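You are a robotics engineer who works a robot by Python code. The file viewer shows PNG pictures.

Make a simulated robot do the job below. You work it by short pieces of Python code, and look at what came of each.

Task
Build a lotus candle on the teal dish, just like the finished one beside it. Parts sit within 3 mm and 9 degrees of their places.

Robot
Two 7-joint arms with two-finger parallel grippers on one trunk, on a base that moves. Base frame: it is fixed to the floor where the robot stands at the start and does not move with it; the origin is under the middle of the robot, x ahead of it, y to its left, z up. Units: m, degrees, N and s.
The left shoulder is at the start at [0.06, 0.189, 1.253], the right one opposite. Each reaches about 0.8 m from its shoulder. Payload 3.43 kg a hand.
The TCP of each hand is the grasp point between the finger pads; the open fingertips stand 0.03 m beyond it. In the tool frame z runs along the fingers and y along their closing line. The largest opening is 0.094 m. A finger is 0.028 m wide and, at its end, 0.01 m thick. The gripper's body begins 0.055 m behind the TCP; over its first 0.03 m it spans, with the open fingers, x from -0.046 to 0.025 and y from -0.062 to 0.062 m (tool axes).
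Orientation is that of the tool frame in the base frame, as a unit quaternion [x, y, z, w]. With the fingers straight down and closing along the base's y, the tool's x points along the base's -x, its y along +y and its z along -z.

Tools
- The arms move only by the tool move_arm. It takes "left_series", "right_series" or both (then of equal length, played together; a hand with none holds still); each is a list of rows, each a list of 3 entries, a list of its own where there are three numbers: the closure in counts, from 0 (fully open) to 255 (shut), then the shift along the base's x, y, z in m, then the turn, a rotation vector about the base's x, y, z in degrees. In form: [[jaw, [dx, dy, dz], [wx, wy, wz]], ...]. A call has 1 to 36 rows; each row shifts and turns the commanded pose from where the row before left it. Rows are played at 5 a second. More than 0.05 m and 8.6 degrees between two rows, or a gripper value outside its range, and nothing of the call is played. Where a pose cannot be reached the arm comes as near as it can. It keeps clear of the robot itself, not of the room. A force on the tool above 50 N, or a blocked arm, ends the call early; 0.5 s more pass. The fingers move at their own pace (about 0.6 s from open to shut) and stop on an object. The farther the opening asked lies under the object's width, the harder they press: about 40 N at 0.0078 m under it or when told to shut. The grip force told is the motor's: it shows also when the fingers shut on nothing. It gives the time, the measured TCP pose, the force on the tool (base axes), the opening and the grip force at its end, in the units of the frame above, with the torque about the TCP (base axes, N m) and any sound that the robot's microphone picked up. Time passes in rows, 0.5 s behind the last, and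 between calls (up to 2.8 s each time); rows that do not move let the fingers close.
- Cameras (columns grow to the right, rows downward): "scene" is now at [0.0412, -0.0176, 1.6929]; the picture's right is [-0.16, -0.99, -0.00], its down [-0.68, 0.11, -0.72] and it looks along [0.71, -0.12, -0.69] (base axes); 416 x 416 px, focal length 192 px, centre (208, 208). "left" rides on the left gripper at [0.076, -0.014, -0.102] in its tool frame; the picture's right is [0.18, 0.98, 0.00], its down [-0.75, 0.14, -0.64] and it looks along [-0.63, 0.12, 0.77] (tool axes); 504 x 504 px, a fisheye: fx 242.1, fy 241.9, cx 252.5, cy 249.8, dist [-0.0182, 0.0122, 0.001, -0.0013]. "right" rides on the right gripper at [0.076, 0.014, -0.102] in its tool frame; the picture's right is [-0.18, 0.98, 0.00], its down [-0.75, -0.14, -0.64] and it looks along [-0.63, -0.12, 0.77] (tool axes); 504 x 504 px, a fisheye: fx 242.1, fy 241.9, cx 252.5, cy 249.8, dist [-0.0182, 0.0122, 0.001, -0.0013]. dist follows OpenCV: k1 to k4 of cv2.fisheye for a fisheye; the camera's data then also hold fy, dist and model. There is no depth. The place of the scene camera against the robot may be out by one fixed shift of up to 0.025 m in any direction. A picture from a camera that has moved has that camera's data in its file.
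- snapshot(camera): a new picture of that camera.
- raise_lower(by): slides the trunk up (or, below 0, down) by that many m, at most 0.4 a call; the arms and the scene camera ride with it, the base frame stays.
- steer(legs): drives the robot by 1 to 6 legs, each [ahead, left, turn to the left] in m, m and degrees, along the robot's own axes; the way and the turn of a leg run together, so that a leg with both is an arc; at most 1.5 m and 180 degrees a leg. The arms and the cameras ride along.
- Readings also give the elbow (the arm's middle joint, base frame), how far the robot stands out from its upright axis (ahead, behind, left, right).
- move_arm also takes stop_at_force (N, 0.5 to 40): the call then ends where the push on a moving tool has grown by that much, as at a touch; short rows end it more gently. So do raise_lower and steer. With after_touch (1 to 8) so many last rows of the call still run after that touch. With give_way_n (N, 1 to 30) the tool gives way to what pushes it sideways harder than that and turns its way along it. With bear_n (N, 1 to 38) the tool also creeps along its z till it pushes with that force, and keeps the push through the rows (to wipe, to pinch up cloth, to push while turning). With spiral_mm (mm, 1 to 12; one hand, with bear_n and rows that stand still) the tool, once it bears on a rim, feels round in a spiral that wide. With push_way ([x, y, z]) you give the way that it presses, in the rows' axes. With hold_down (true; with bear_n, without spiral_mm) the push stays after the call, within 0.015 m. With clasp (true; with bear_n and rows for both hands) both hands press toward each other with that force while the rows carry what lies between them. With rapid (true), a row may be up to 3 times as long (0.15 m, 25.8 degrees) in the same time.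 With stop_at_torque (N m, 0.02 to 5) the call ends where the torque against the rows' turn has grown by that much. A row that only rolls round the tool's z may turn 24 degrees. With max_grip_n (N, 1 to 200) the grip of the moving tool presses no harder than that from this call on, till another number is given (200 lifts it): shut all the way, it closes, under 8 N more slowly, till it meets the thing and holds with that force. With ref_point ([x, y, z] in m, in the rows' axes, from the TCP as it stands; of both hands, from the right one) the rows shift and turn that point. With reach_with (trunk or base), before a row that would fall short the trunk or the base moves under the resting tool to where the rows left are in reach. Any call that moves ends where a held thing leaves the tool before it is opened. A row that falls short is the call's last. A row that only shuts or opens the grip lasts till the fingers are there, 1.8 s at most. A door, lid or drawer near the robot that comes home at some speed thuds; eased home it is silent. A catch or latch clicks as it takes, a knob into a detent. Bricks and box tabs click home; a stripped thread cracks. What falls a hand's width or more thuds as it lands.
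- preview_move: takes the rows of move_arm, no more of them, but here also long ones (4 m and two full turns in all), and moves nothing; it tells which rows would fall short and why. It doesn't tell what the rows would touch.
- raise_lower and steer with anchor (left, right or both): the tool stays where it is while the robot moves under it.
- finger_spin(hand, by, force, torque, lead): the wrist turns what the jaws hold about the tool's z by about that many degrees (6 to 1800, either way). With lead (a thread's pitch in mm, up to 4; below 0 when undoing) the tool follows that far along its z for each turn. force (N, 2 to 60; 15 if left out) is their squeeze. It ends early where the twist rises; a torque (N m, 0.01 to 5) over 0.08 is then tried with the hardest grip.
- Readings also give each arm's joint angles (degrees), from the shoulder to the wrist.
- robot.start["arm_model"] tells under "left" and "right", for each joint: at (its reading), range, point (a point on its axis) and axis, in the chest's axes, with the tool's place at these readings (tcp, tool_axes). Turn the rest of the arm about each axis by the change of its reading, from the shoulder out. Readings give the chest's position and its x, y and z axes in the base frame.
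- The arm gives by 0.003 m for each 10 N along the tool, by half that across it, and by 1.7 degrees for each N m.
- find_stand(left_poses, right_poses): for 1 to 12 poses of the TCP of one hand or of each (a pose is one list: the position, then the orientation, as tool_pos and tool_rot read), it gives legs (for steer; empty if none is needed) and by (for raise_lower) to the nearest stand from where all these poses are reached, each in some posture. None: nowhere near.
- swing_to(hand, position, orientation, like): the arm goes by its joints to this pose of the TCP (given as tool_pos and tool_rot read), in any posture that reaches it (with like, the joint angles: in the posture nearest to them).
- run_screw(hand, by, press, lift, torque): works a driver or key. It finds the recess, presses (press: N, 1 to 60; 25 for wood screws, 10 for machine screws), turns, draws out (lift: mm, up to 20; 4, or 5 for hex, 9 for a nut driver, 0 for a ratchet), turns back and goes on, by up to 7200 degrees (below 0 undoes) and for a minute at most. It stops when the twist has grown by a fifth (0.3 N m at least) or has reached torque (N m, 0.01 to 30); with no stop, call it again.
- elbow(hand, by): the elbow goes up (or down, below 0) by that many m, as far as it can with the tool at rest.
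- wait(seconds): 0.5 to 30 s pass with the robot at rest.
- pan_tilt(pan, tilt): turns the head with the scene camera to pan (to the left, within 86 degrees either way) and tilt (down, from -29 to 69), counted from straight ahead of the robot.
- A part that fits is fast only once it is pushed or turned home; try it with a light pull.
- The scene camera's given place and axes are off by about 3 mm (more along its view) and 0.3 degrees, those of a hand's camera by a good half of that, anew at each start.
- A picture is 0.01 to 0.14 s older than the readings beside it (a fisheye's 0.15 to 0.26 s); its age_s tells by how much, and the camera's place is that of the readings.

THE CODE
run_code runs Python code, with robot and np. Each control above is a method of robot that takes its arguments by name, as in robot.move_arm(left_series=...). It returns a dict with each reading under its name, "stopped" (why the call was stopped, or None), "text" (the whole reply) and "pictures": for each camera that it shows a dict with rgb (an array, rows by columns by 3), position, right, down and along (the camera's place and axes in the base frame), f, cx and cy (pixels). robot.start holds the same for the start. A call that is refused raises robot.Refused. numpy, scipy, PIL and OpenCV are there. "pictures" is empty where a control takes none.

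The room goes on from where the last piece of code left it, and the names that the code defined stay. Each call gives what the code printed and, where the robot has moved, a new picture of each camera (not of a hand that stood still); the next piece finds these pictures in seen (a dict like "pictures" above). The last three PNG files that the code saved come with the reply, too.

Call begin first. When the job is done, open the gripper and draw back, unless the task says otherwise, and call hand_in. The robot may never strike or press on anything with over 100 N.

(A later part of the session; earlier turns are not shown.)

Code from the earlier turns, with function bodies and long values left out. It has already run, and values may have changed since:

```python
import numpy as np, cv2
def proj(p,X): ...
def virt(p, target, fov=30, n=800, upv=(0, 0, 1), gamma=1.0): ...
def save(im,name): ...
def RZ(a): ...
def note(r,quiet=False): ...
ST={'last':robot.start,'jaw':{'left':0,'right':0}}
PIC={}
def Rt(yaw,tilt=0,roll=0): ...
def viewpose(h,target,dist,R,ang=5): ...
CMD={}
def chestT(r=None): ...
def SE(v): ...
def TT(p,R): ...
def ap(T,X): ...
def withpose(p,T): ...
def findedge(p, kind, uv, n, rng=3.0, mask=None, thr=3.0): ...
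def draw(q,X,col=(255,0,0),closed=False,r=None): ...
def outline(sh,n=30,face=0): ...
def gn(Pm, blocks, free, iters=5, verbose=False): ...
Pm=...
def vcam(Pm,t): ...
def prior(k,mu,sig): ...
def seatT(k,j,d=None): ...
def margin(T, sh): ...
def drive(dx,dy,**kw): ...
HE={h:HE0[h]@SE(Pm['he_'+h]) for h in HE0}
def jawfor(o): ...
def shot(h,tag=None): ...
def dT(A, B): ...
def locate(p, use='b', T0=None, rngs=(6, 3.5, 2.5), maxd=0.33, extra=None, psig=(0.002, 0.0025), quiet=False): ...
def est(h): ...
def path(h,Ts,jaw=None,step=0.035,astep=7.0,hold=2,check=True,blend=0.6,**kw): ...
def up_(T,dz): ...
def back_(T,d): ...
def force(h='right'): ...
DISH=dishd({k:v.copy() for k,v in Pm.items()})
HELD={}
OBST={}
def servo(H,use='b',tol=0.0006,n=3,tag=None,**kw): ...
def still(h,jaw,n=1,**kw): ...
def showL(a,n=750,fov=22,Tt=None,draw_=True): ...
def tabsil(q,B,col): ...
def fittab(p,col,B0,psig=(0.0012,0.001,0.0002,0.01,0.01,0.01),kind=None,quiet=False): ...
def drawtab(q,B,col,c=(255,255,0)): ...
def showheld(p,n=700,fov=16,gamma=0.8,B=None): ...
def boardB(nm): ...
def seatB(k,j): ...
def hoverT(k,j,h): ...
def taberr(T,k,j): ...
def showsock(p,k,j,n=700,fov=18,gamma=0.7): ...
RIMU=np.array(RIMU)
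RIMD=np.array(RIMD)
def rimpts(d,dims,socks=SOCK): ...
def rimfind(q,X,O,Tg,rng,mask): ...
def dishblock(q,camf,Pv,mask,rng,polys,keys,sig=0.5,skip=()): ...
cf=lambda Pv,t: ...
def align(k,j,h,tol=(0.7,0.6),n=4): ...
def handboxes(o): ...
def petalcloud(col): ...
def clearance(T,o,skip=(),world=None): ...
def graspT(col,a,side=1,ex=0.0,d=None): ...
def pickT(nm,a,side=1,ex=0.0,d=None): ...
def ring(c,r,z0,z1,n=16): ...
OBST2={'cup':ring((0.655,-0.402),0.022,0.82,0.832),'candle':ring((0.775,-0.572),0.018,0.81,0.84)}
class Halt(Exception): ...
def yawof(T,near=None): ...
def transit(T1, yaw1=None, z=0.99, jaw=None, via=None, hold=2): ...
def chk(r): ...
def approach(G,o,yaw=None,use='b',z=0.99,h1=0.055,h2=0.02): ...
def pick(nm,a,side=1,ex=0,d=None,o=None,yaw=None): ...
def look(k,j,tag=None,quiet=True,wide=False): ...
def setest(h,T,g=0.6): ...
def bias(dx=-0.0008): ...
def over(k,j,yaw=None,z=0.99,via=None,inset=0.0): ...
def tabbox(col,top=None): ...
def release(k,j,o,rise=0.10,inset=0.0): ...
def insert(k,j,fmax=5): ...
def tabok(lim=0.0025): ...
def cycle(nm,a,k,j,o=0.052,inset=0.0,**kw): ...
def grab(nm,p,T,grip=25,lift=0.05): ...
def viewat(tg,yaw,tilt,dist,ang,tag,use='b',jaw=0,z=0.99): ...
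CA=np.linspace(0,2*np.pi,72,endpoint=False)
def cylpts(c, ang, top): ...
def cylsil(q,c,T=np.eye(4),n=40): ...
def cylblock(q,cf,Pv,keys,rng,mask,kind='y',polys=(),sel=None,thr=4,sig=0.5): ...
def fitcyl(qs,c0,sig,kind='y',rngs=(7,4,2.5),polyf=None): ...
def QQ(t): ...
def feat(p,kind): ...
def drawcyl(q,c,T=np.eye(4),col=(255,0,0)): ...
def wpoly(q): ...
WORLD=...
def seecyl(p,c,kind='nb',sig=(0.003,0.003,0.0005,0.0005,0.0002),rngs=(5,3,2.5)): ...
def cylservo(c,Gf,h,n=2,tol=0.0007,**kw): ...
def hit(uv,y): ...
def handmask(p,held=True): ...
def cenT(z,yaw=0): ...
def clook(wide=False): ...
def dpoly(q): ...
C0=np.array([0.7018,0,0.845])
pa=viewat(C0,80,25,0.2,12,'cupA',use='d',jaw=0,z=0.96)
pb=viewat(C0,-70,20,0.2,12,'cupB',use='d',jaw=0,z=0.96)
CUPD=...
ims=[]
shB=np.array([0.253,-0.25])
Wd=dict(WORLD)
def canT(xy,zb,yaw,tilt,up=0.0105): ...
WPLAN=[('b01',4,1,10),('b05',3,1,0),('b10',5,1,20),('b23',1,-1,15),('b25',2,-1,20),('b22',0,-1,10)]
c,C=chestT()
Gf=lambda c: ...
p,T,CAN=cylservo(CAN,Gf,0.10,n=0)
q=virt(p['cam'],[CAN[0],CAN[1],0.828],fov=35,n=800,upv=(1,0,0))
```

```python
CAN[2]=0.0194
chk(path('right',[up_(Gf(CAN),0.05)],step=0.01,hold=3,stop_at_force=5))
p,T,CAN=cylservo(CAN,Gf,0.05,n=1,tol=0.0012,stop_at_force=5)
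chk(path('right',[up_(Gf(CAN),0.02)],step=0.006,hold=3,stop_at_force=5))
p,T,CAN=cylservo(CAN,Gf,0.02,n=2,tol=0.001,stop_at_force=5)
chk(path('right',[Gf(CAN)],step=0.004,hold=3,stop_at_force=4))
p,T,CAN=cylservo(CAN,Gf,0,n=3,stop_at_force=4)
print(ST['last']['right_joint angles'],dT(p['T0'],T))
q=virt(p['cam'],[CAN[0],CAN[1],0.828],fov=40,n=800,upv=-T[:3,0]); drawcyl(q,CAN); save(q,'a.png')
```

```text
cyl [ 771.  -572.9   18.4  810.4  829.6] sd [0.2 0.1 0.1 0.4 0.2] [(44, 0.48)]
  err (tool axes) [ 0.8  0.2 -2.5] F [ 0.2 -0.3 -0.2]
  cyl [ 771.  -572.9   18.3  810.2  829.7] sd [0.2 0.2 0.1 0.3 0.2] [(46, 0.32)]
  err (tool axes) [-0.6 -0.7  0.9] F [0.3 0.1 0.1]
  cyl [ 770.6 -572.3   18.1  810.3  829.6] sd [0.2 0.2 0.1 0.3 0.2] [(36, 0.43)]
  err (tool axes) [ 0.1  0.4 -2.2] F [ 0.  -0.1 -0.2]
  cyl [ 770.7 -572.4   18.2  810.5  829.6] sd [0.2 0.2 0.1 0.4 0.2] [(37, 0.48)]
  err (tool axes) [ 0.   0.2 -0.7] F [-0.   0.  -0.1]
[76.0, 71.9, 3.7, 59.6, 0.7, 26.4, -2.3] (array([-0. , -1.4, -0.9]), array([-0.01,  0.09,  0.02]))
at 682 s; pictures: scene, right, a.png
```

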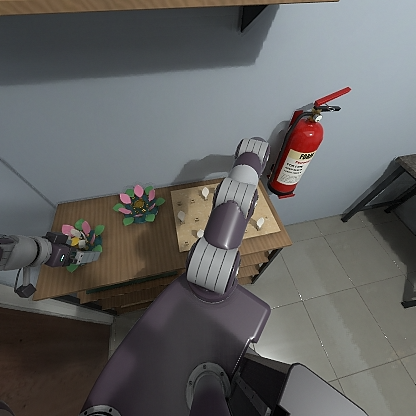

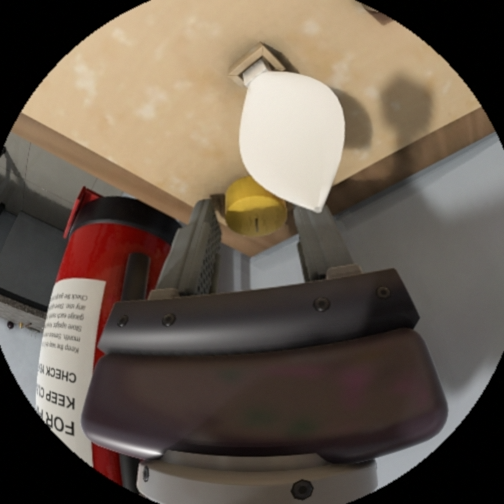

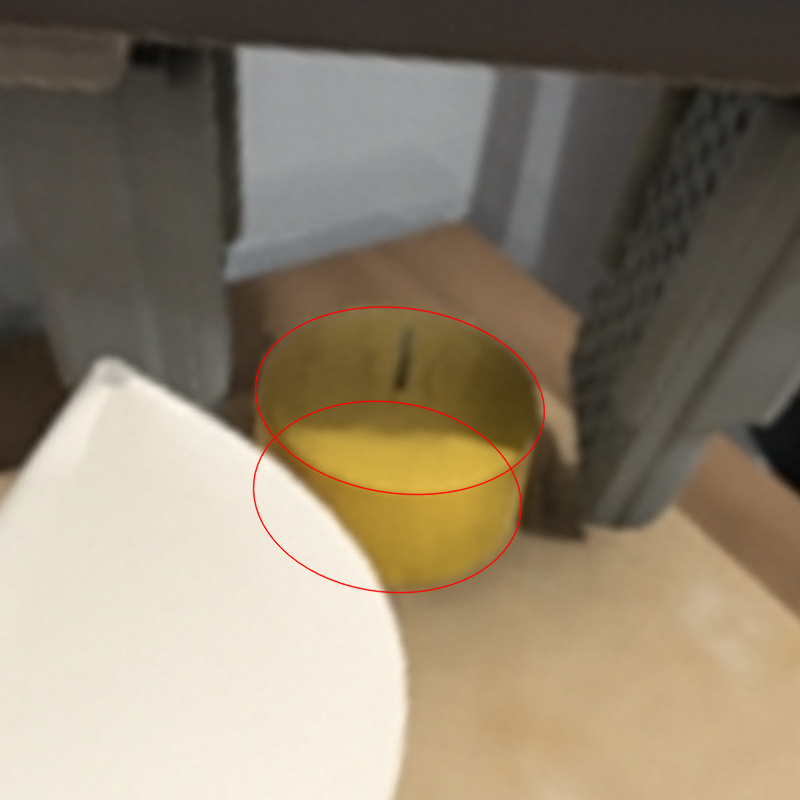

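```python
r=still('right',255,5,max_grip_n=15); print(r['right_grip_width'],r['right_grip_force'],force().round(1))
p1=shot('right','can_shut'); T2=locate(p1,'b',quiet=True,T0=T,psig=(0.0004,0.002),rngs=(3,2.5)); print(dT(T,T2))
HELD.update(col='candle',T=None,name='candle'); HELD['B0']=np.linalg.inv(T2)@TT([CAN[0],CAN[1],0.8108],RZ(-30))
chk(path('right',[up_(T,0.012)],step=0.003,hold=0,stop_at_force=7,blend=0.3))
r=path('right',[up_(T,0.07)],step=0.015,hold=3); print(r['right_grip_width'],force().round(1))
OBST2.pop('candle')
p=shot('right','can_up')
a=virt(withpose(p,HE['right']),(0,0,0.025),fov=40,n=700,upv=(-1,0,0))['rgb']
transit(TT([0.60,-0.12,0.98],Rt(25,18)),25,hold=3)
tg=ap(est('right'),[[0,0,0.028]])[0]; R=Rt(-62,50); pl2=viewpose('left',tg,0.235,R,28); print(pl2)
r=path('left',[TT(pl2+[-0.03,0.03,0.03],Rt(-45,35)),TT(pl2,R)],hold=3)
L=shot('left','canL'); Rp=shot('right','canR')
vb=virt(withpose(L,L['T0']@HE['left']),ap(Rp['T0'],[[0,0,0.026]])[0],fov=18,n=700,gamma=0.7)
save(np.hstack([a,vb['rgb']]),'a.png')
```

```text
0.0365 11.8 [ 0.1 -0.2  0.2]
(array([0.3, 0.5, 0.1]), array([ 0.01,  0.05, -0.06]))
0.0365 [-0.   0.3 -0. ]
[ 0.5718 -0.0186  0.9947]
at 694 s; pictures: scene, right, left, a.png
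```

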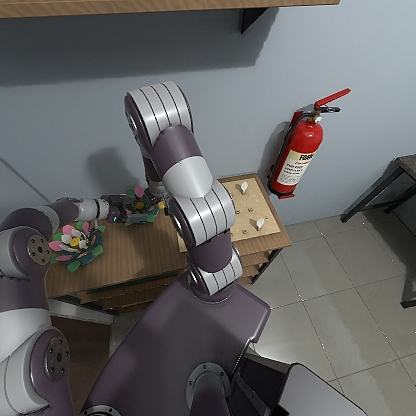

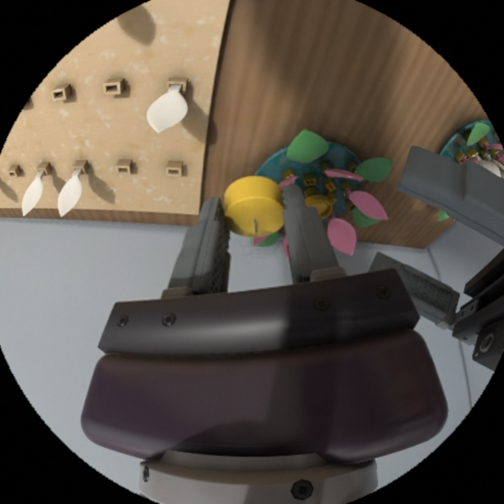

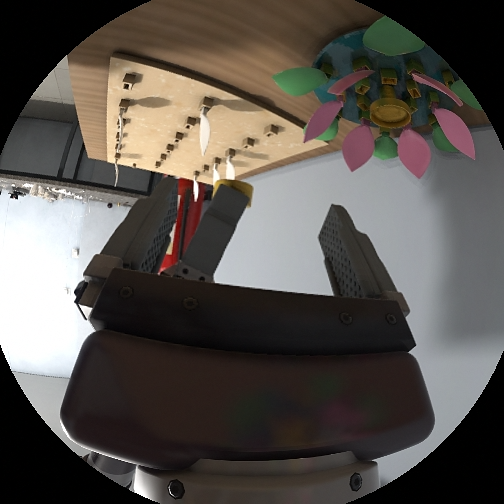

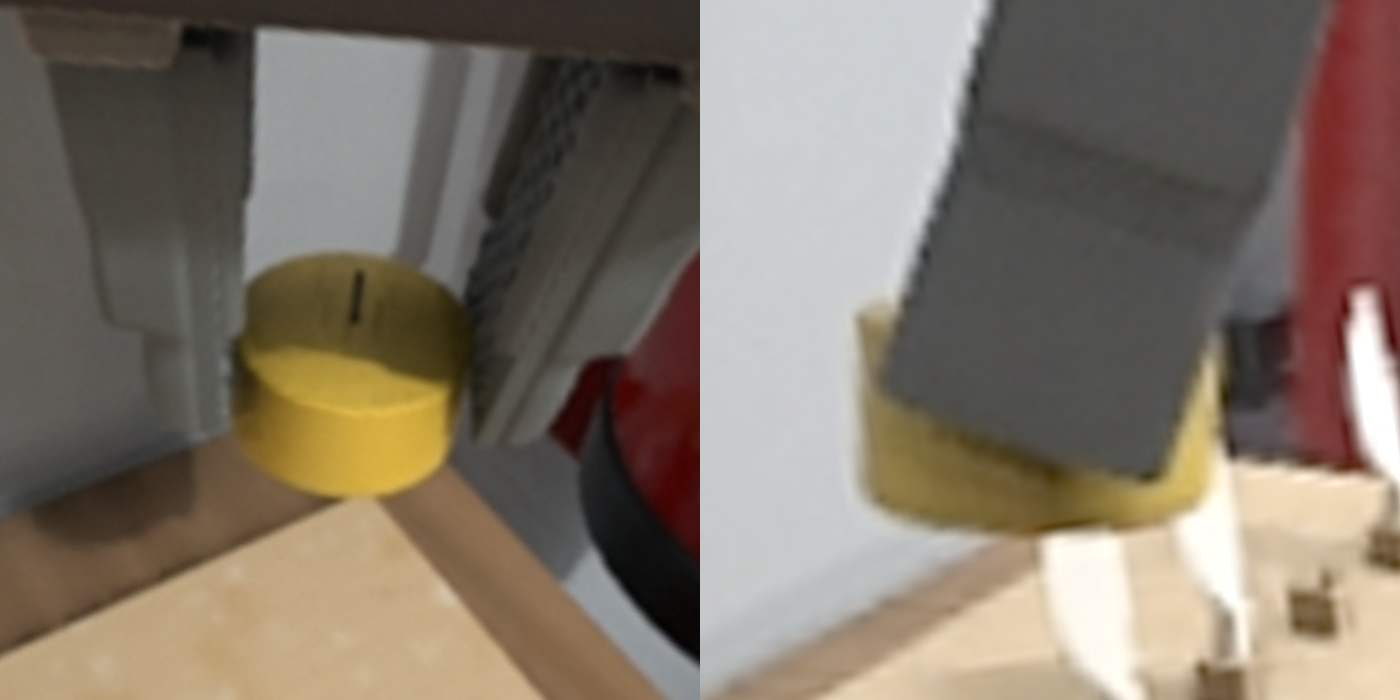

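```python
B0=HELD['B0']
for t in('can_up','canR'):
    pp=PIC[t]; qo=withpose(pp,np.linalg.inv(B0)@HE['right'])
    c=fitcyl([(qo,handmask(pp))],[0,0,0.0186,0.0,0.0187],[0.003,0.003,0.0005,0.0003,0.0005],'y',(4,2.5))
# the left camera's view, referred to the finger
Ti=np.linalg.inv(Rp['T0']); o=ap(Ti,[vb['position']])[0]
f1,f2=hit((183,392),0.0283),hit((462,482),0.0283); off=np.array([0,0,30.0])-(f1+f2)/2; off[1]=0; print('finger',f1,f2,off)
for uv in((160,400),(524,400),(163,485),(520,485)):
    print(uv,(ap(np.linalg.inv(B0),[(hit(uv,0)+off)/1e3])[0]*1e3).round(1))
HELD['B']=B0@TT([c[0],c[1],0],np.eye(3)); HELD['pts']=ap(HELD['B'],ring((0,0),0.019,0,0.019))
path('left',[TT(pl2+[-0.05,0.04,0.04],Rt(-45,35)),TT([0.40,0.12,1.05],Rt(-30,25))])
def cenT(z,yaw=25): return TT([CUPD[0],CUPD[1]-0.0002,z],RZ(yaw))@np.linalg.inv(HELD['B'])
OBST2.pop('candle_on'); print(clearance(cenT(0.8455),0.046))
transit(cenT(0.915),25,hold=4,z=0.96); p,T,e=clook(True)
chk(path('right',[cenT(0.875)],step=0.008,hold=3,stop_at_force=4)); p,T,e=clook()
chk(path('right',[cenT(0.858)],step=0.005,hold=3,stop_at_force=4)); p,T,e=clook(True)
q=virt(p['cam'],(0.702,0,0.855),fov=35,n=800,upv=-T[:3,0],gamma=0.8); a=q['rgb'].copy()
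drawcyl(q,CUPD,col=(0,0,255)); drawcyl(q,[0,0,0.0186,0,0.0187],T@HELD['B'],(255,0,0)); save(np.hstack([a,q['rgb']]),'a.png')
```

```text
cyl [ 1.  -0.1 18.7 -0.  18.8] sd [0.3 0.1 0.2 0.3 0.4] [(26, 0.09)]
  cyl [ 0.9  0.  18.9  0.  18.7] sd [0.3 0.1 0.2 0.3 0.4] [(25, 0.08)]
finger [-13.6  28.3  29. ] [13.6 28.3 28.8] [0.  0.  1.1]
(160, 400) [19.6  0.2  7.8]
(524, 400) [-18.9   0.2   8.1]
(163, 485) [19.5  0.2 -1.5]
(520, 485) [-18.6   0.2  -1. ]
gap 1.4 (cup/f) wall 89.4 floor 38.6
  locate right n=425 med=0.19  vs reading [ 0.  -0.6  1.1] [-0.22 -0.16 -0.27] sd [0.17 0.19 0.19]
  at [  1.42  -0.87 913.81] tilt [-0.17  0.18] F [ 0.  -0.  -0.2]
  at [  1.43  -0.57 877.9 ] tilt [-0.13  0.16] F [ 0.5 -0.   0.3]
  locate right n=381 med=0.28  vs reading [ 1.2 -0.1 -0.1] [-0.25 -0.21  0.22] sd [0.07 0.09 0.13]
  at [  0.08   0.81 856.49] tilt [-0.08  0.17] F [ 0.2 -0.2 -0.3]
at 703 s; pictures: scene, right, left, a.png
```

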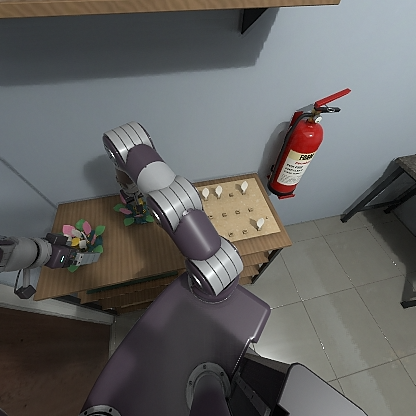

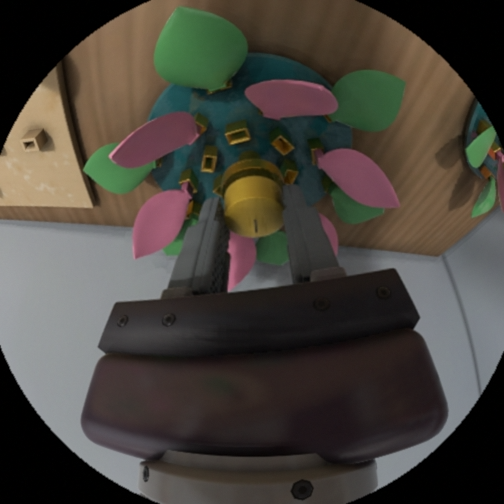

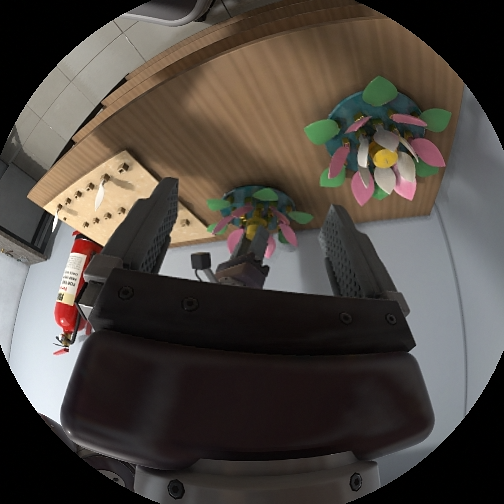

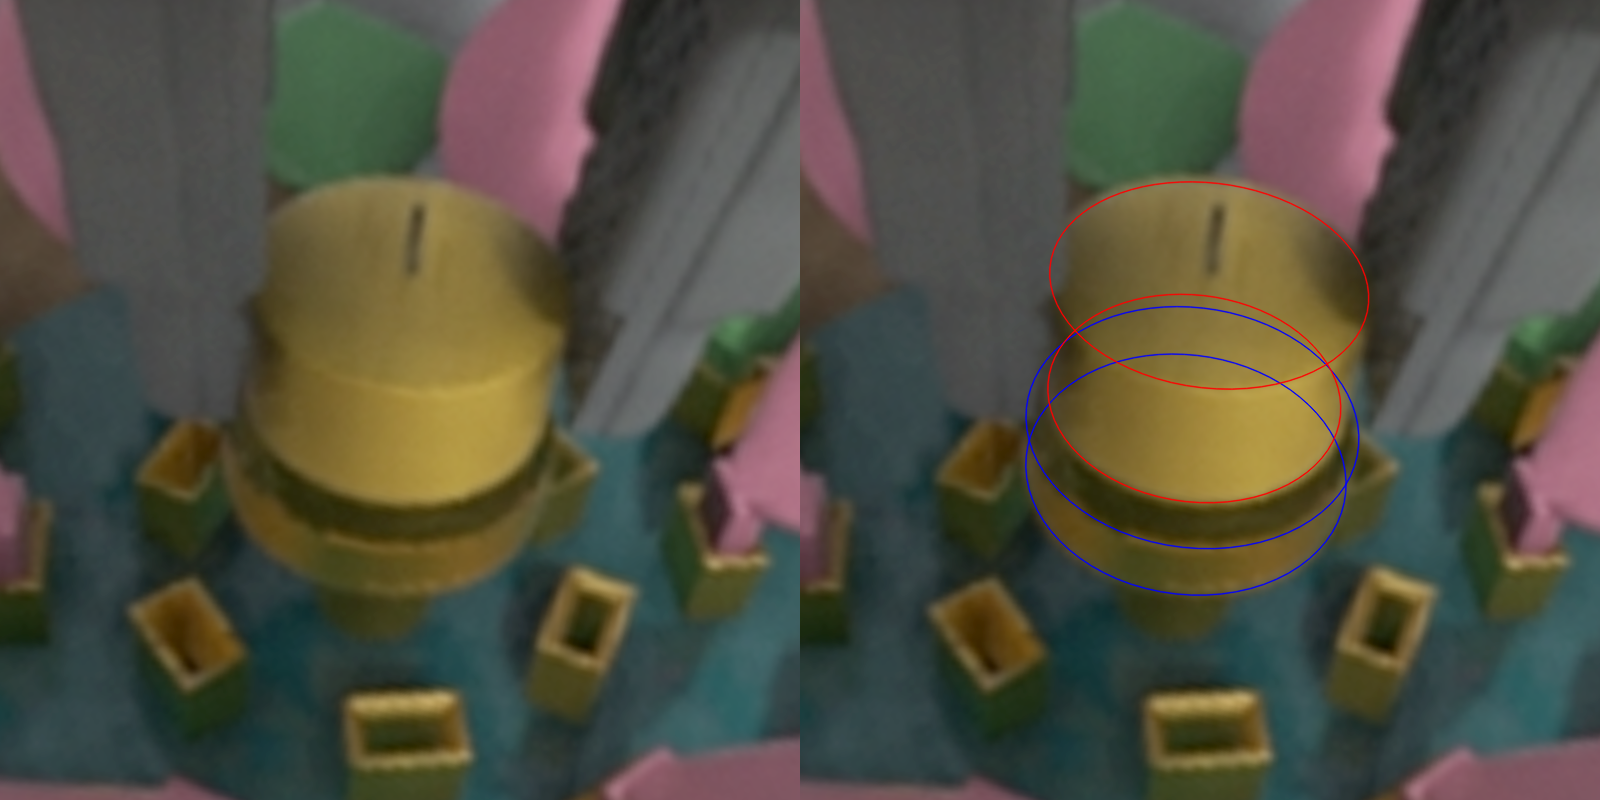

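```python
for i in range(4):
    chk(path('right',[cenT(0.8548)],step=0.002,hold=3,stop_at_force=4)); p,T,e=clook()
    if np.hypot(e[0]-0.1,e[1]-0.3)<0.6: break
r=path('right',[cenT(0.843)],step=0.0007,hold=4,stop_at_force=4); p,T,e=clook()
r=note(robot.wait(seconds=1)); print(force(),r['right_wrist_torque'])
q=virt(p['cam'],(0.702,0,0.855),fov=35,n=700,upv=-T[:3,0],gamma=0.8); a=q['rgb'].copy()
drawcyl(q,CUPD,col=(0,0,255)); drawcyl(q,[0,0,0.0186,0,0.0187],T@HELD['B'],(255,0,0)); save(np.hstack([a,q['rgb']]),'a.png')
```

```text
at [ -0.11  -0.44 854.83] tilt [-0.03  0.15] F [-0.2 -0.1 -0.2]
  at [ -0.84   0.76 854.29] tilt [-0.03 -0.33] F [-0.1  0.1  0. ]
  at [  0.51   0.23 854.87] tilt [0.17 0.18] F [-0.2  0.2 -0.2]
  at [  1.14   0.63 844.7 ] tilt [0.08 0.12] F [-0.  -0.5  2.9]
[-0.06 -0.74  3.15] [-0.01, 0.01, -0.02]
at 712 s; pictures: scene, right, a.png
```

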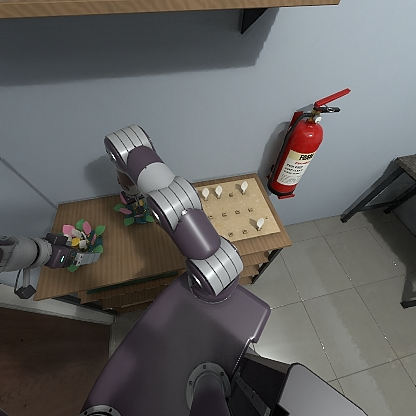

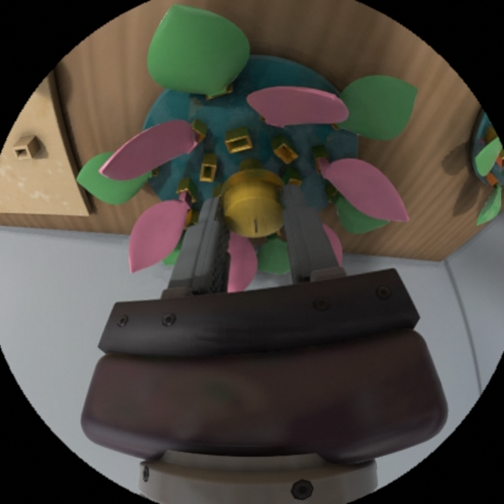

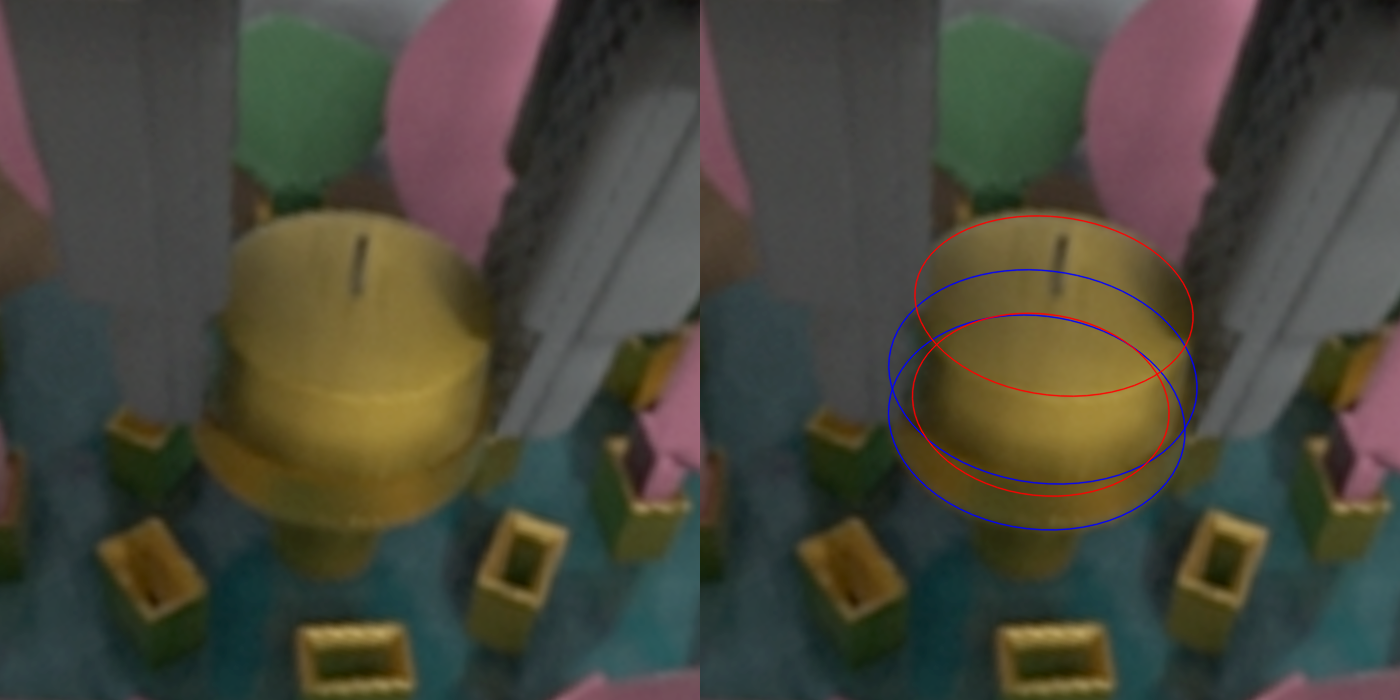

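```python
r=still('right',jawfor(0.047),3); print(r['right_grip_width'],force().round(1)); HELD.clear()
OBST['cup']=np.vstack([ring(CUPD[:2],0.022,0.842,0.852),ring(CUPD[:2],0.019,0.852,0.8645)])
T=est('right')
chk(path('right',[up_(T,0.025)],step=0.005,hold=0,stop_at_force=4,blend=0.3))
path('right',[up_(T,0.08)],hold=3)
p=shot('right','can_placed'); T=locate(p,'d'); setest('right',T)
pa=viewat([0.7018,0,0.855],90,25,0.2,12,'canA',use='d',jaw=jawfor(0.06),z=0.96)
def topfit(qs,c0):
    Pv={'c':np.array(c0,float)}
    for rng in(3,2):
        B=[]
        for x in qs:
            q=x['cam']; q['Flum']=feat(x,'y'); X=cylpts(Pv['c'],CA[::2],np.ones(36)); u=proj(q,X); t=proj(q,cylpts(Pv['c'],CA[::2]+0.01,np.ones(36)))-u
            t/=np.linalg.norm(t,axis=1,keepdims=True); N=np.c_[t[:,1],-t[:,0]]; N*=np.sign(((u-u.mean(0))*N).sum(1))[:,None]
            e,ok,b=findedge(q,'lum',u,N,rng,None,4)
            B.append((lambda Pv,q=q,e=e,N=N,ok=ok:((proj(q,cylpts(Pv['c'],CA[::2],np.ones(36)))-e)*N).sum(1)[ok]/0.5,['c'],1.5))
        sd=gn(Pv,B+[prior('c',c0,[0.003,0.003,0.001,0.001,0.003])],['c'],3)
    print('top circle',(Pv['c']*1e3).round(1),(sd['c']*1e3).round(1)); return Pv['c']
CAND=topfit([p,pa],[0.702,0,0.0187,0.845,0.864])
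topfit([dict(PIC[t],cam=vcam(Pm,t)) for t in('M1','M2','M4')],[Pm['mod'][0],Pm['mod'][1],0.0187,0.845,0.864]); print(Pm['mod'])
ims=[]
for x in(p,pa):
    q=virt(x['cam'],[0.7018,0,0.855],fov=25,n=700,gamma=0.8); drawcyl(q,CAND); ims.append(q['rgb'])
save(np.hstack(ims),'a.png')
```

```text
0.0466 [-0.3 -0.3  0.7]
  locate right n=474 med=0.17  vs reading [ 1.3 -0.5  0.4] [-0.18 -0.17 -0.25] sd [0.19 0.21 0.19]
canA [ 0.7158 -0.0084  0.9544] gap 39.4 (d10/f) wall 40.0 floor 108.3
  locate right n=459 med=0.19  vs reading [2.5 0.3 0. ] [-0.08 -0.18 -0.11] sd [0.16 0.18 0.18]
top circle [702.7   0.3  19.3 845.  863.7] [0.1 0.1 0.1 1.  0.2]
top circle [543.6 249.8  19.  845.  863.6] [0.1 0.1 0.1 1.  0.3]
[0.5436 0.25   0.5559]
at 718 s; pictures: scene, right, a.png
```

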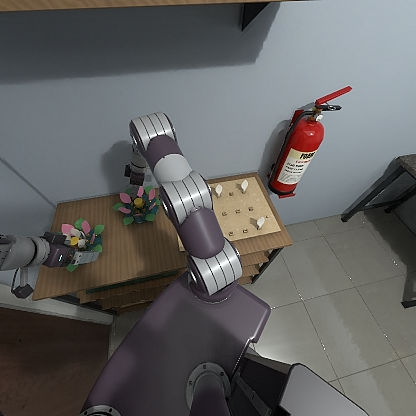

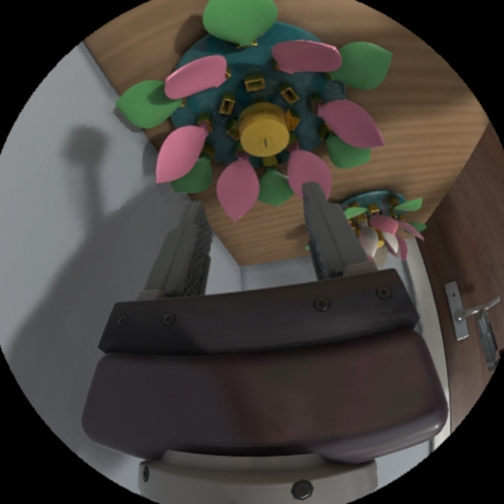

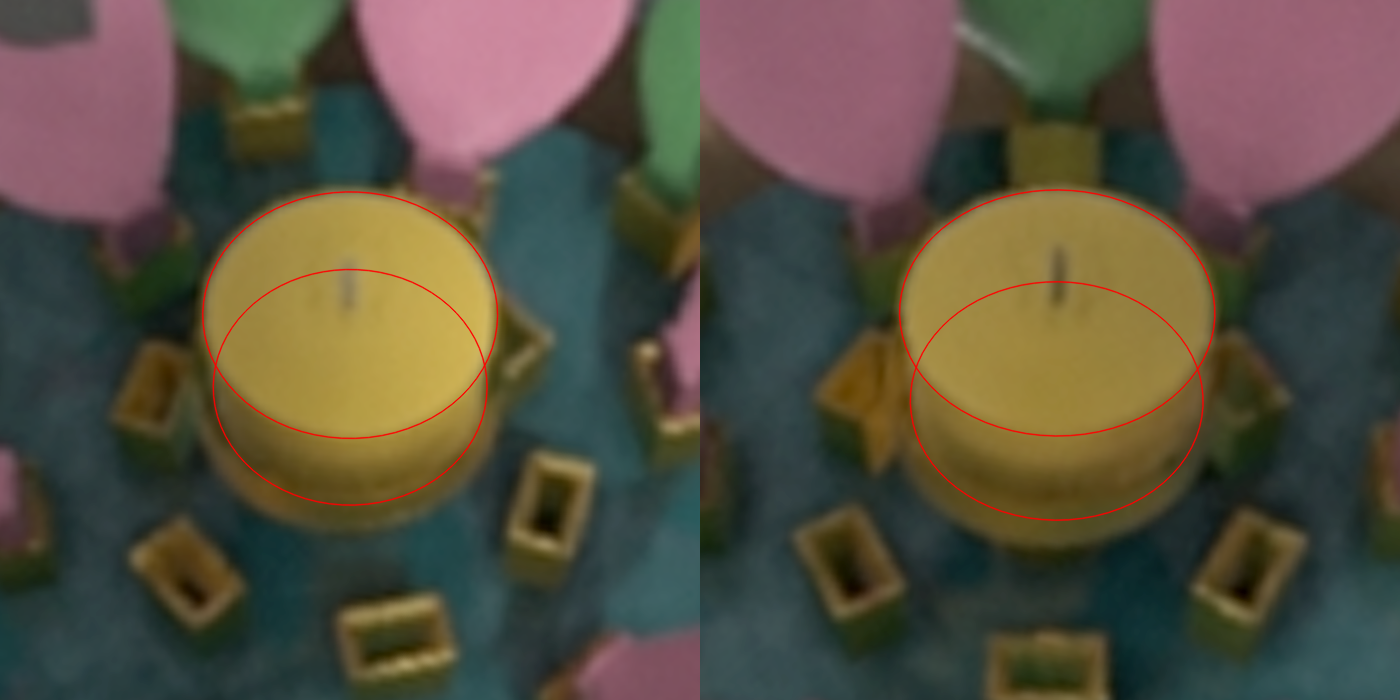

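```python
nm='b01'; G=pickT(nm,10,1,0,0.012); print(G,yawof(G))
transit(back_(G,0.055),92,jaw=jawfor(0.018),hold=4); print(ST['last']['right_joint angles'],ST['last']['right_grip_width'])
p=shot('right','w0'); T=locate(p,'b'); setest('right',T); print(dT(T,back_(G,0.055)))
def showpick(p,nm,n=750,fov=35):
    col,Tp=WORLD[nm]; q=virt(p['cam'],ap(Tp,[[0.005,0,0.02]])[0],fov=fov,n=n,upv=-p['T'][:3,0]); a=q['rgb'].copy()
    for f in(-1,1): draw(q,ap(Tp,outline(Pm['sh'+col],face=f)),(255,0,0),True)
    drawtab(q,boardB(nm),col,(0,0,255)); return np.hstack([a,q['rgb']])
save(showpick(p,nm),'a.png')
```

```text
[[ 0.0157 -0.9917 -0.1277  0.4917]
 [-0.9849 -0.0374  0.169  -0.2631]
 [-0.1723  0.1231 -0.9773  0.8941]
 [ 0.      0.      0.      1.    ]] 92.15922466625064
[55.4, 14.4, 28.7, 122.8, 20.1, 24.7, -121.7] 0.0184
  locate right n=101 med=0.41  vs reading [ 0.6 -1.9  1.1] [0.09 0.1  0.16] sd [0.31 0.21 0.4 ]
(array([ 0.7,  2.7, -4.3]), array([-0.25, -0.18, -0.21]))
at 722 s; pictures: scene, right, a.png
```

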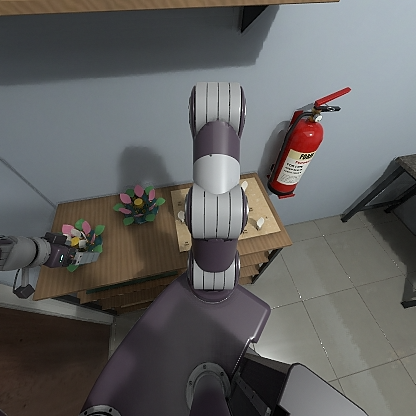

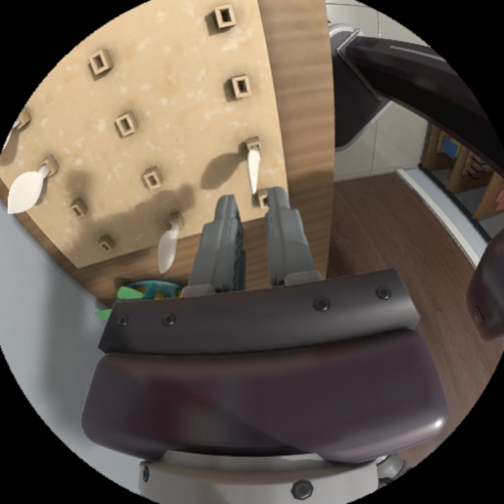

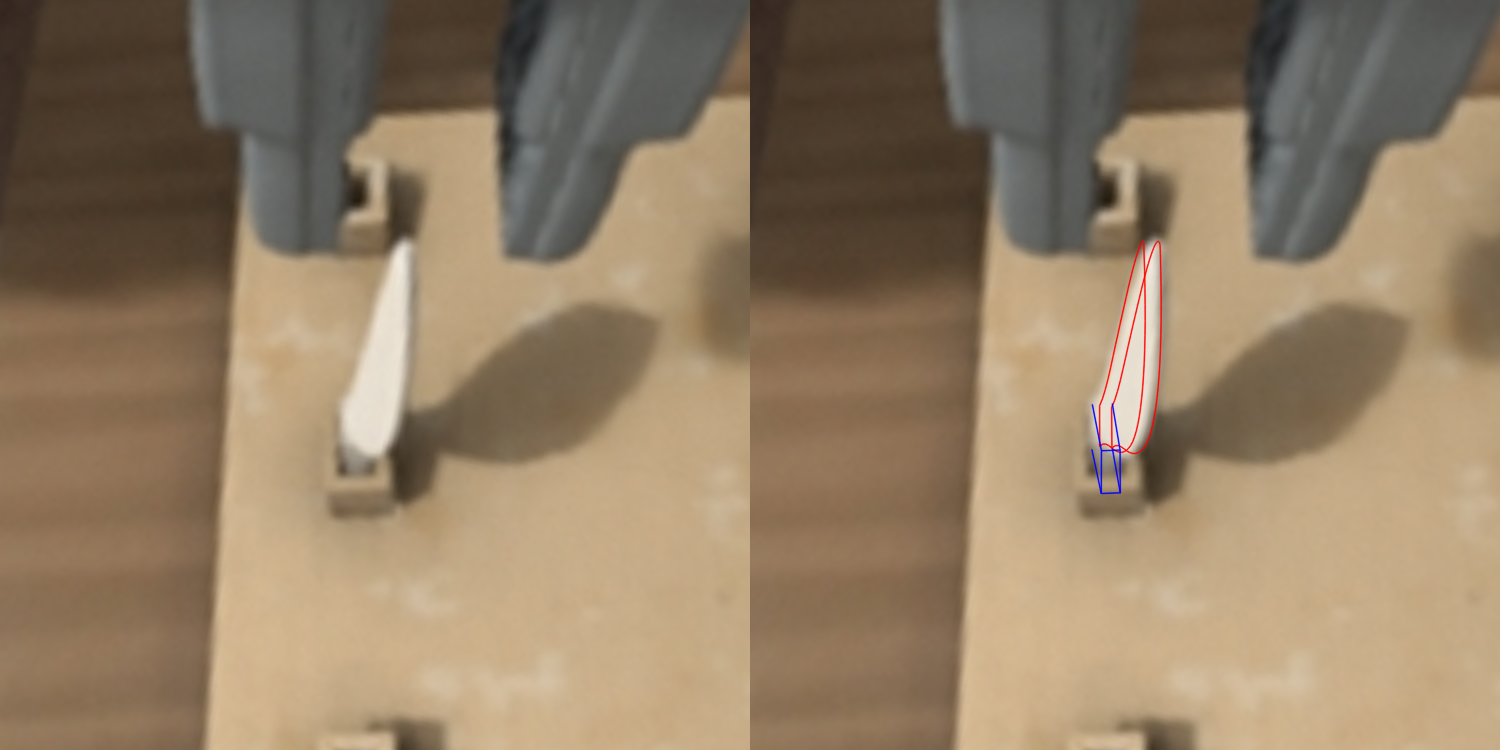

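```python
ORDER=['b00','b03','b04','b15','b21','b20','b02','b11','b12','b13','b14','b24']
def brim(names,g):
    # g: dx, dy, ztop, outer t, outer w, inner t, inner w
    X=[];O=[];Tg=[]
    for nm in names:
        T=boardB(nm).copy(); T[2,3]=g[2]; T=T@TT([g[0],g[1],0],np.eye(3))
        for dims,s in((g[3:5],1),(g[5:7],-1)):
            X.append(ap(T,RIMU*[dims[0],dims[1],0])); O.append(s*RIMD@T[:3,:3].T); Tg.append(np.cross(O[-1],[0,0,1]))
    return np.vstack(X),np.vstack(O),np.vstack(Tg)
def bfind(q,X,O,Tg,rng,mask):
    uv=proj(q,X); t=proj(q,X+1e-3*Tg)-uv; t/=np.linalg.norm(t,axis=1,keepdims=True); N=np.c_[t[:,1],-t[:,0]]
    N*=np.sign(((proj(q,X+1e-3*O)-uv)*N).sum(1))[:,None]
    e,ok,b=findedge(q,'lum',uv,N,rng,mask,4)
    d=X-q['position']; ok&=(np.linalg.norm(d,axis=1)<0.26)&(-d[:,2]/np.linalg.norm(d,axis=1)>0.72)
    return e,N,ok
BG=np.array([0,0,0.8215,0.0115,0.0175,0.0065,0.012])
tv=[(nm+'_up',ORDER[:i+1]) for i,nm in enumerate(ORDER) if i>=6]+[('C1',ORDER),('C2',ORDER),('w0',ORDER)]
Pv={'g':BG.copy()}
for t,_ in tv: Pv[t]=np.zeros(6)
cf=lambda Pv,t: withpose(PIC[t],PIC[t]['T']@SE(Pv[t])@HE['right'])
for rng in(2.5,2,1.5):
    B=[]
    for t,names in tv:
        q=cf(Pv,t); q['Flum']=feat(PIC[t],'lum'); e,N,ok=bfind(q,*brim(names,Pv['g']),rng,PIC[t]['mask'])
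        B.append((lambda Pv,t=t,names=names,e=e,N=N,ok=ok:((proj(cf(Pv,t),brim(names,Pv['g'])[0])-e)*N).sum(1)[ok]/0.5,[t,'g'],1.2))
    sd=gn(Pv,B+[prior(t,np.zeros(6),[0.0005]*3+[0.001]*3) for t,_ in tv],list(Pv),2)
    print([(len(b[0](Pv)),float(np.median(np.abs(b[0](Pv))*0.5).round(2))) for b in B])
for k_ in Pv: print(k_,(Pv[k_]*1e3).round(2))
BG=Pv['g'].copy()
q=virt(cf(Pv,'w0'),(0.54,-0.33,0.82),fov=55,n=1000,upv=(1,0,0)); draw(q,brim(ORDER,BG)[0],r=1); save(q,'a.png')
```

```text
[(104, 0.11), (103, 0.18), (145, 0.18), (124, 0.21), (102, 0.2), (22, 0.36), (160, 0.21), (27, 0.35), (133, 0.13)]
[(112, 0.15), (114, 0.14), (159, 0.15), (160, 0.25), (126, 0.21), (32, 0.31), (174, 0.25), (60, 0.34), (154, 0.2)]
[(112, 0.15), (113, 0.15), (158, 0.15), (158, 0.24), (126, 0.19), (32, 0.28), (174, 0.25), (64, 0.38), (154, 0.21)]
g [  0.5   -0.43 824.61  13.34  18.86   6.    12.21]
b02_up [-0.16 -0.26 -0.02  0.5  -0.06  0.39]
b11_up [-0.18 -0.16  0.08  0.31 -0.11  0.79]
b12_up [0.17 0.05 0.04 0.8  0.06 0.36]
b13_up [ 0.29  0.41 -0.45  0.41  0.1   1.41]
b14_up [-0.19  0.02  0.19  0.45 -0.13 -0.78]
b24_up [-0.01 -0.05 -0.03  0.02 -0.01 -0.01]
C1 [-0.02 -0.18 -0.45  0.71  0.15  0.17]
C2 [ 0.16 -0.17  0.07 -0.14 -0.06 -0.36]
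w0 [-0.14 -0.29  0.48 -0.1  -0.05  0.22]
at 722 s; pictures: a.png
```

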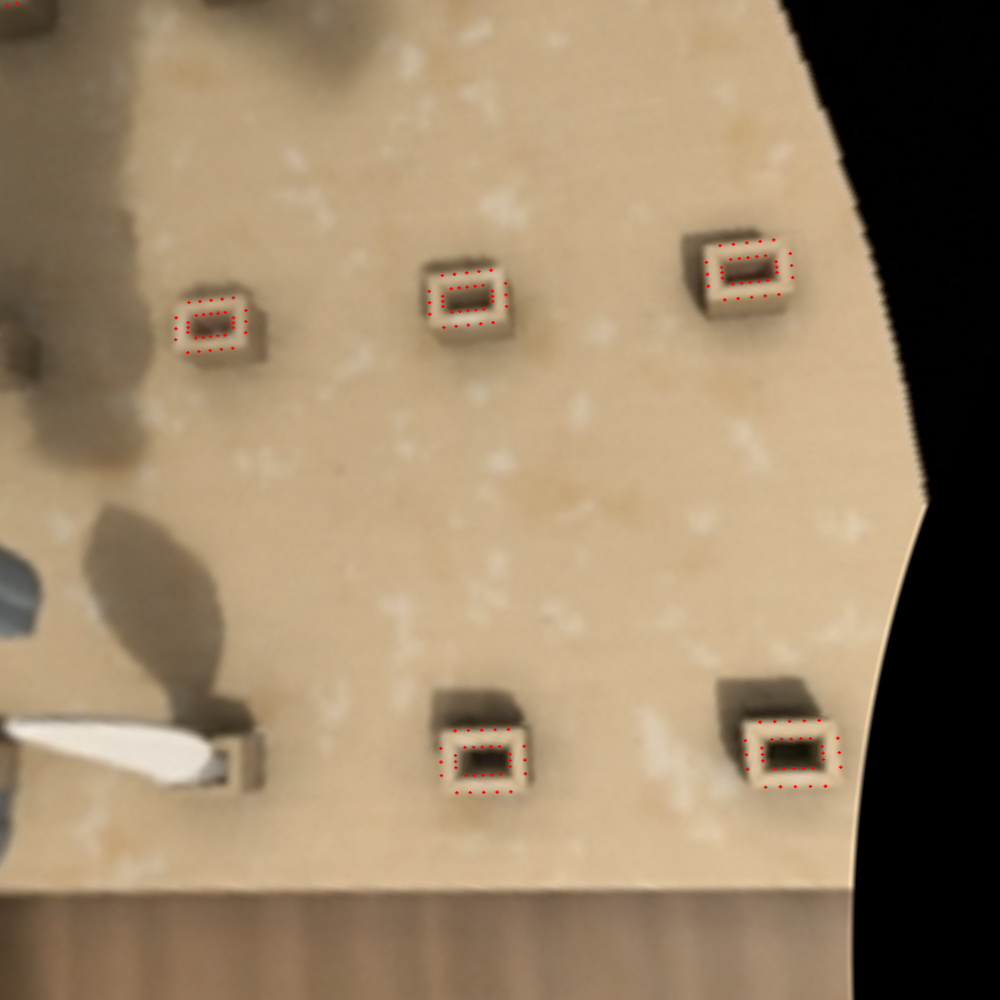

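```python
s7=open('lib7.py').read(); i0=s7.index('def locate'); i1=s7.index('def tabpts'); loc=s7[i0:i1]
loc=loc.replace("        if not B: print","""        if 'b' in use:
            names=[nm for nm in INST if nm[0]=='b' and nm not in WORLD and np.linalg.norm(boardB(nm)[:3,3]-q['position'])<0.27]
            if names:
                X,O,Tg=brim(names,BG); q['Flum']=feat(p,'lum'); e,N,ok=bfind(q,X,O,Tg,min(rng,4)*0.7,mask); ok&=~occluded(q,X,list(polys.values()))
                if ok.sum()>6: B.append((lambda Pv,X=X[ok],e=e[ok],N=N[ok]:((proj(camf(Pv),X)-e)*N).sum(1)/0.6,['v'],1.2*max(1,rng/3)))
        if not B: print""")
exec(loc)
def boardC(nm): return boardB(nm)@TT([BG[0],BG[1],0],np.eye(3))
p,T=servo(back_(G,0.04),tol=0.0012,n=2)
chk(path('right',[back_(G,0.02)],step=0.005,hold=3,stop_at_force=3))
p,T=servo(back_(G,0.02),tol=0.001,n=1,stop_at_force=3)
chk(path('right',[G],step=0.004,hold=3,stop_at_force=3))
p,T=servo(G,tol=0.0005,n=4,stop_at_force=3,tag='w1')
print(ST['last']['right_joint angles'])
save(showpick(p,nm,fov=30),'a.png')
```

```text
locate right n=255 med=0.24  vs reading [ 0.6 -1.7  0.6] [0.13 0.03 0.13] sd [0.22 0.17 0.25]
  err [ -1.3   5.1 -18.5] [-0.28 -0.11 -0.18] F [ 0.2 -0.2 -0.2]
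  err [ 0.6 -0.   2.3] [-0.25 -0.1  -0.18] F [ 0.5  0.4 -0.6]
  locate right n=199 med=0.27  vs reading [ 0.5 -1.5  0.9] [0.01 0.05 0.07] sd [0.17 0.14 0.24]
  err [-0.6 -1.  -0.2] [ 0.17 -0.18  0.16] F [-0.1  0.   0.2]
  locate right n=133 med=0.26  vs reading [ 0.9 -0.9  0.4] [-0.01  0.14 -0.01] sd [0.15 0.11 0.25]
  err [-0.5 -0.2  1.6] [ 0.16 -0.28  0.16] F [ 0.1 -0.1 -0.4]
  err [0.5 0.  0.5] [ 0.02 -0.05 -0.07] F [0.2 0.1 0.2]
[53.3, 19.1, 40.2, 116.1, 33.1, 15.7, -133.2]
at 728 s; pictures: scene, right, a.png
```

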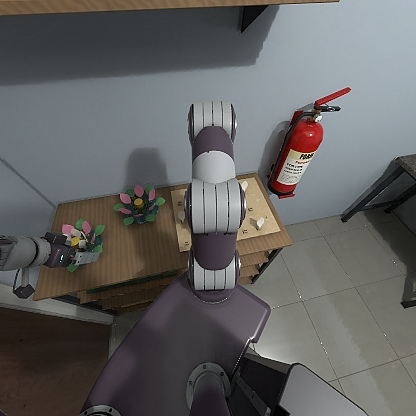

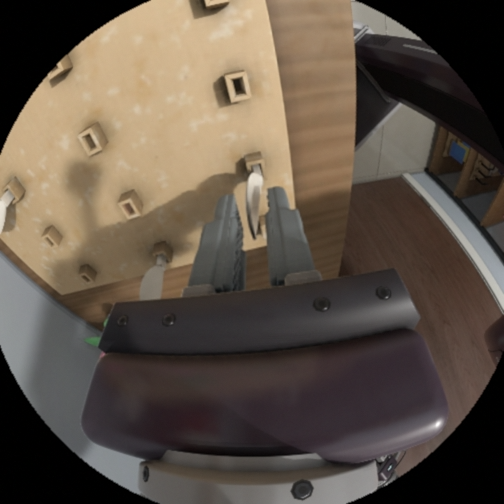

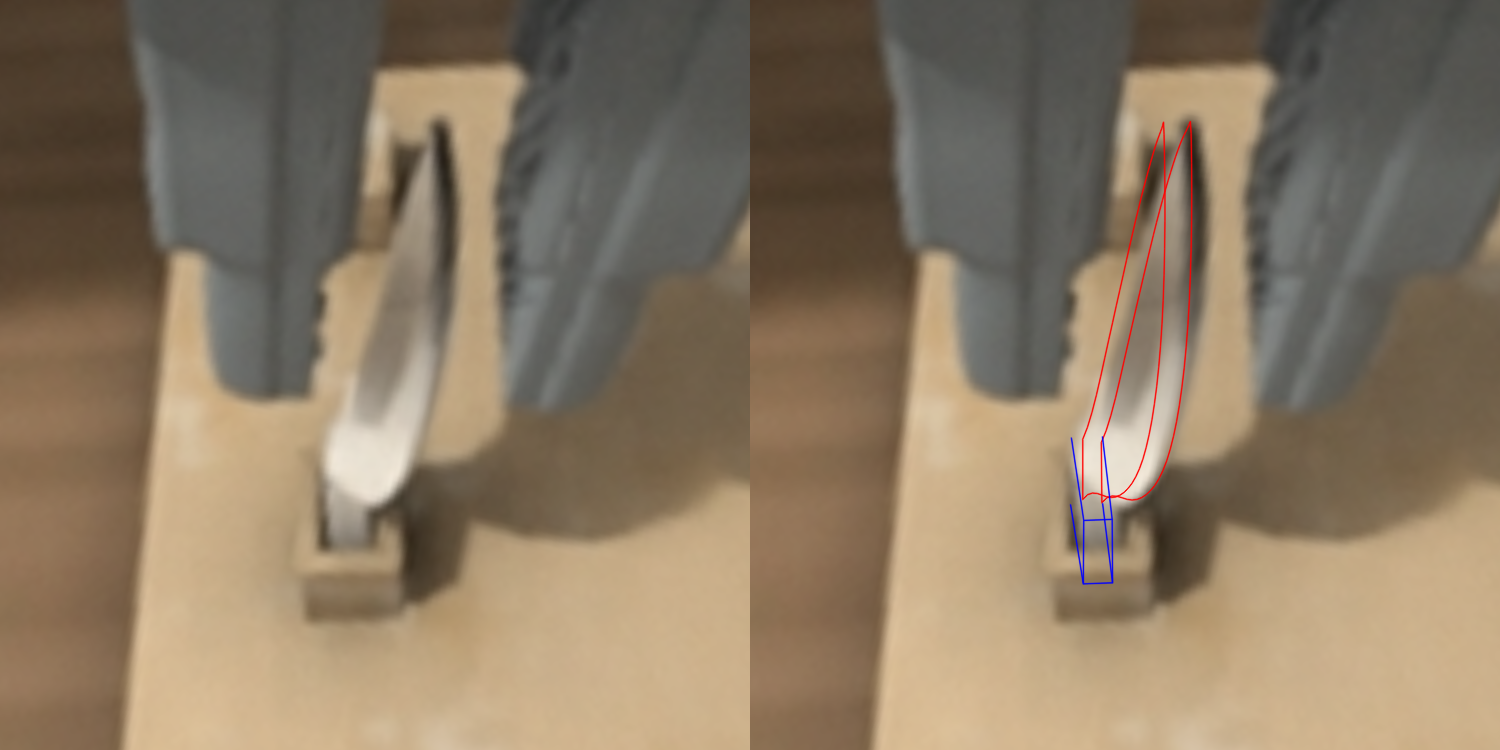

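```python
G[:3,3]+=0.0011*boardB(nm)[:3,0]
chk(path('right',[G],hold=3,stop_at_force=3))
p,T=servo(G,tol=0.0005,n=3,stop_at_force=3,tag='w1')
a=showpick(p,nm,n=500,fov=30)[:,:500]
r=still('right',255,6,max_grip_n=25); print(r['right_grip_width'],r['right_grip_force'],force().round(1),r['right_wrist_torque'])
Wp=WORLD.pop(nm); HELD.update(col='w',T=np.linalg.inv(T)@Wp[1],name=nm,B=None)
p1=shot('right',nm+'_shut'); T2=locate(p1,'b',quiet=True,T0=T,psig=(0.0005,0.002),rngs=(3,2.5)); setest('right',T2); print(dT(T,T2))
WORLD[nm]=Wp; b=showpick(p1,nm,n=500,fov=30); WORLD.pop(nm)
save(np.hstack([a,b]),'a.png')
```

```text
locate right n=141 med=0.28  vs reading [ 0.9 -1.5  0.3] [-0.    0.12 -0.05] sd [0.15 0.11 0.25]
  err [-0.4  0.2  0.1] [-0.04  0.01 -0.03] F [ 0.2  0.  -0.2]
0.0036 24.8 [ 0.7  1.  -0. ] [0.11, -0.17, -0.09]
(array([ 0.3, -0.1,  0.4]), array([ 0.01, -0.09, -0.1 ]))
at 731 s; pictures: scene, right, a.png
```

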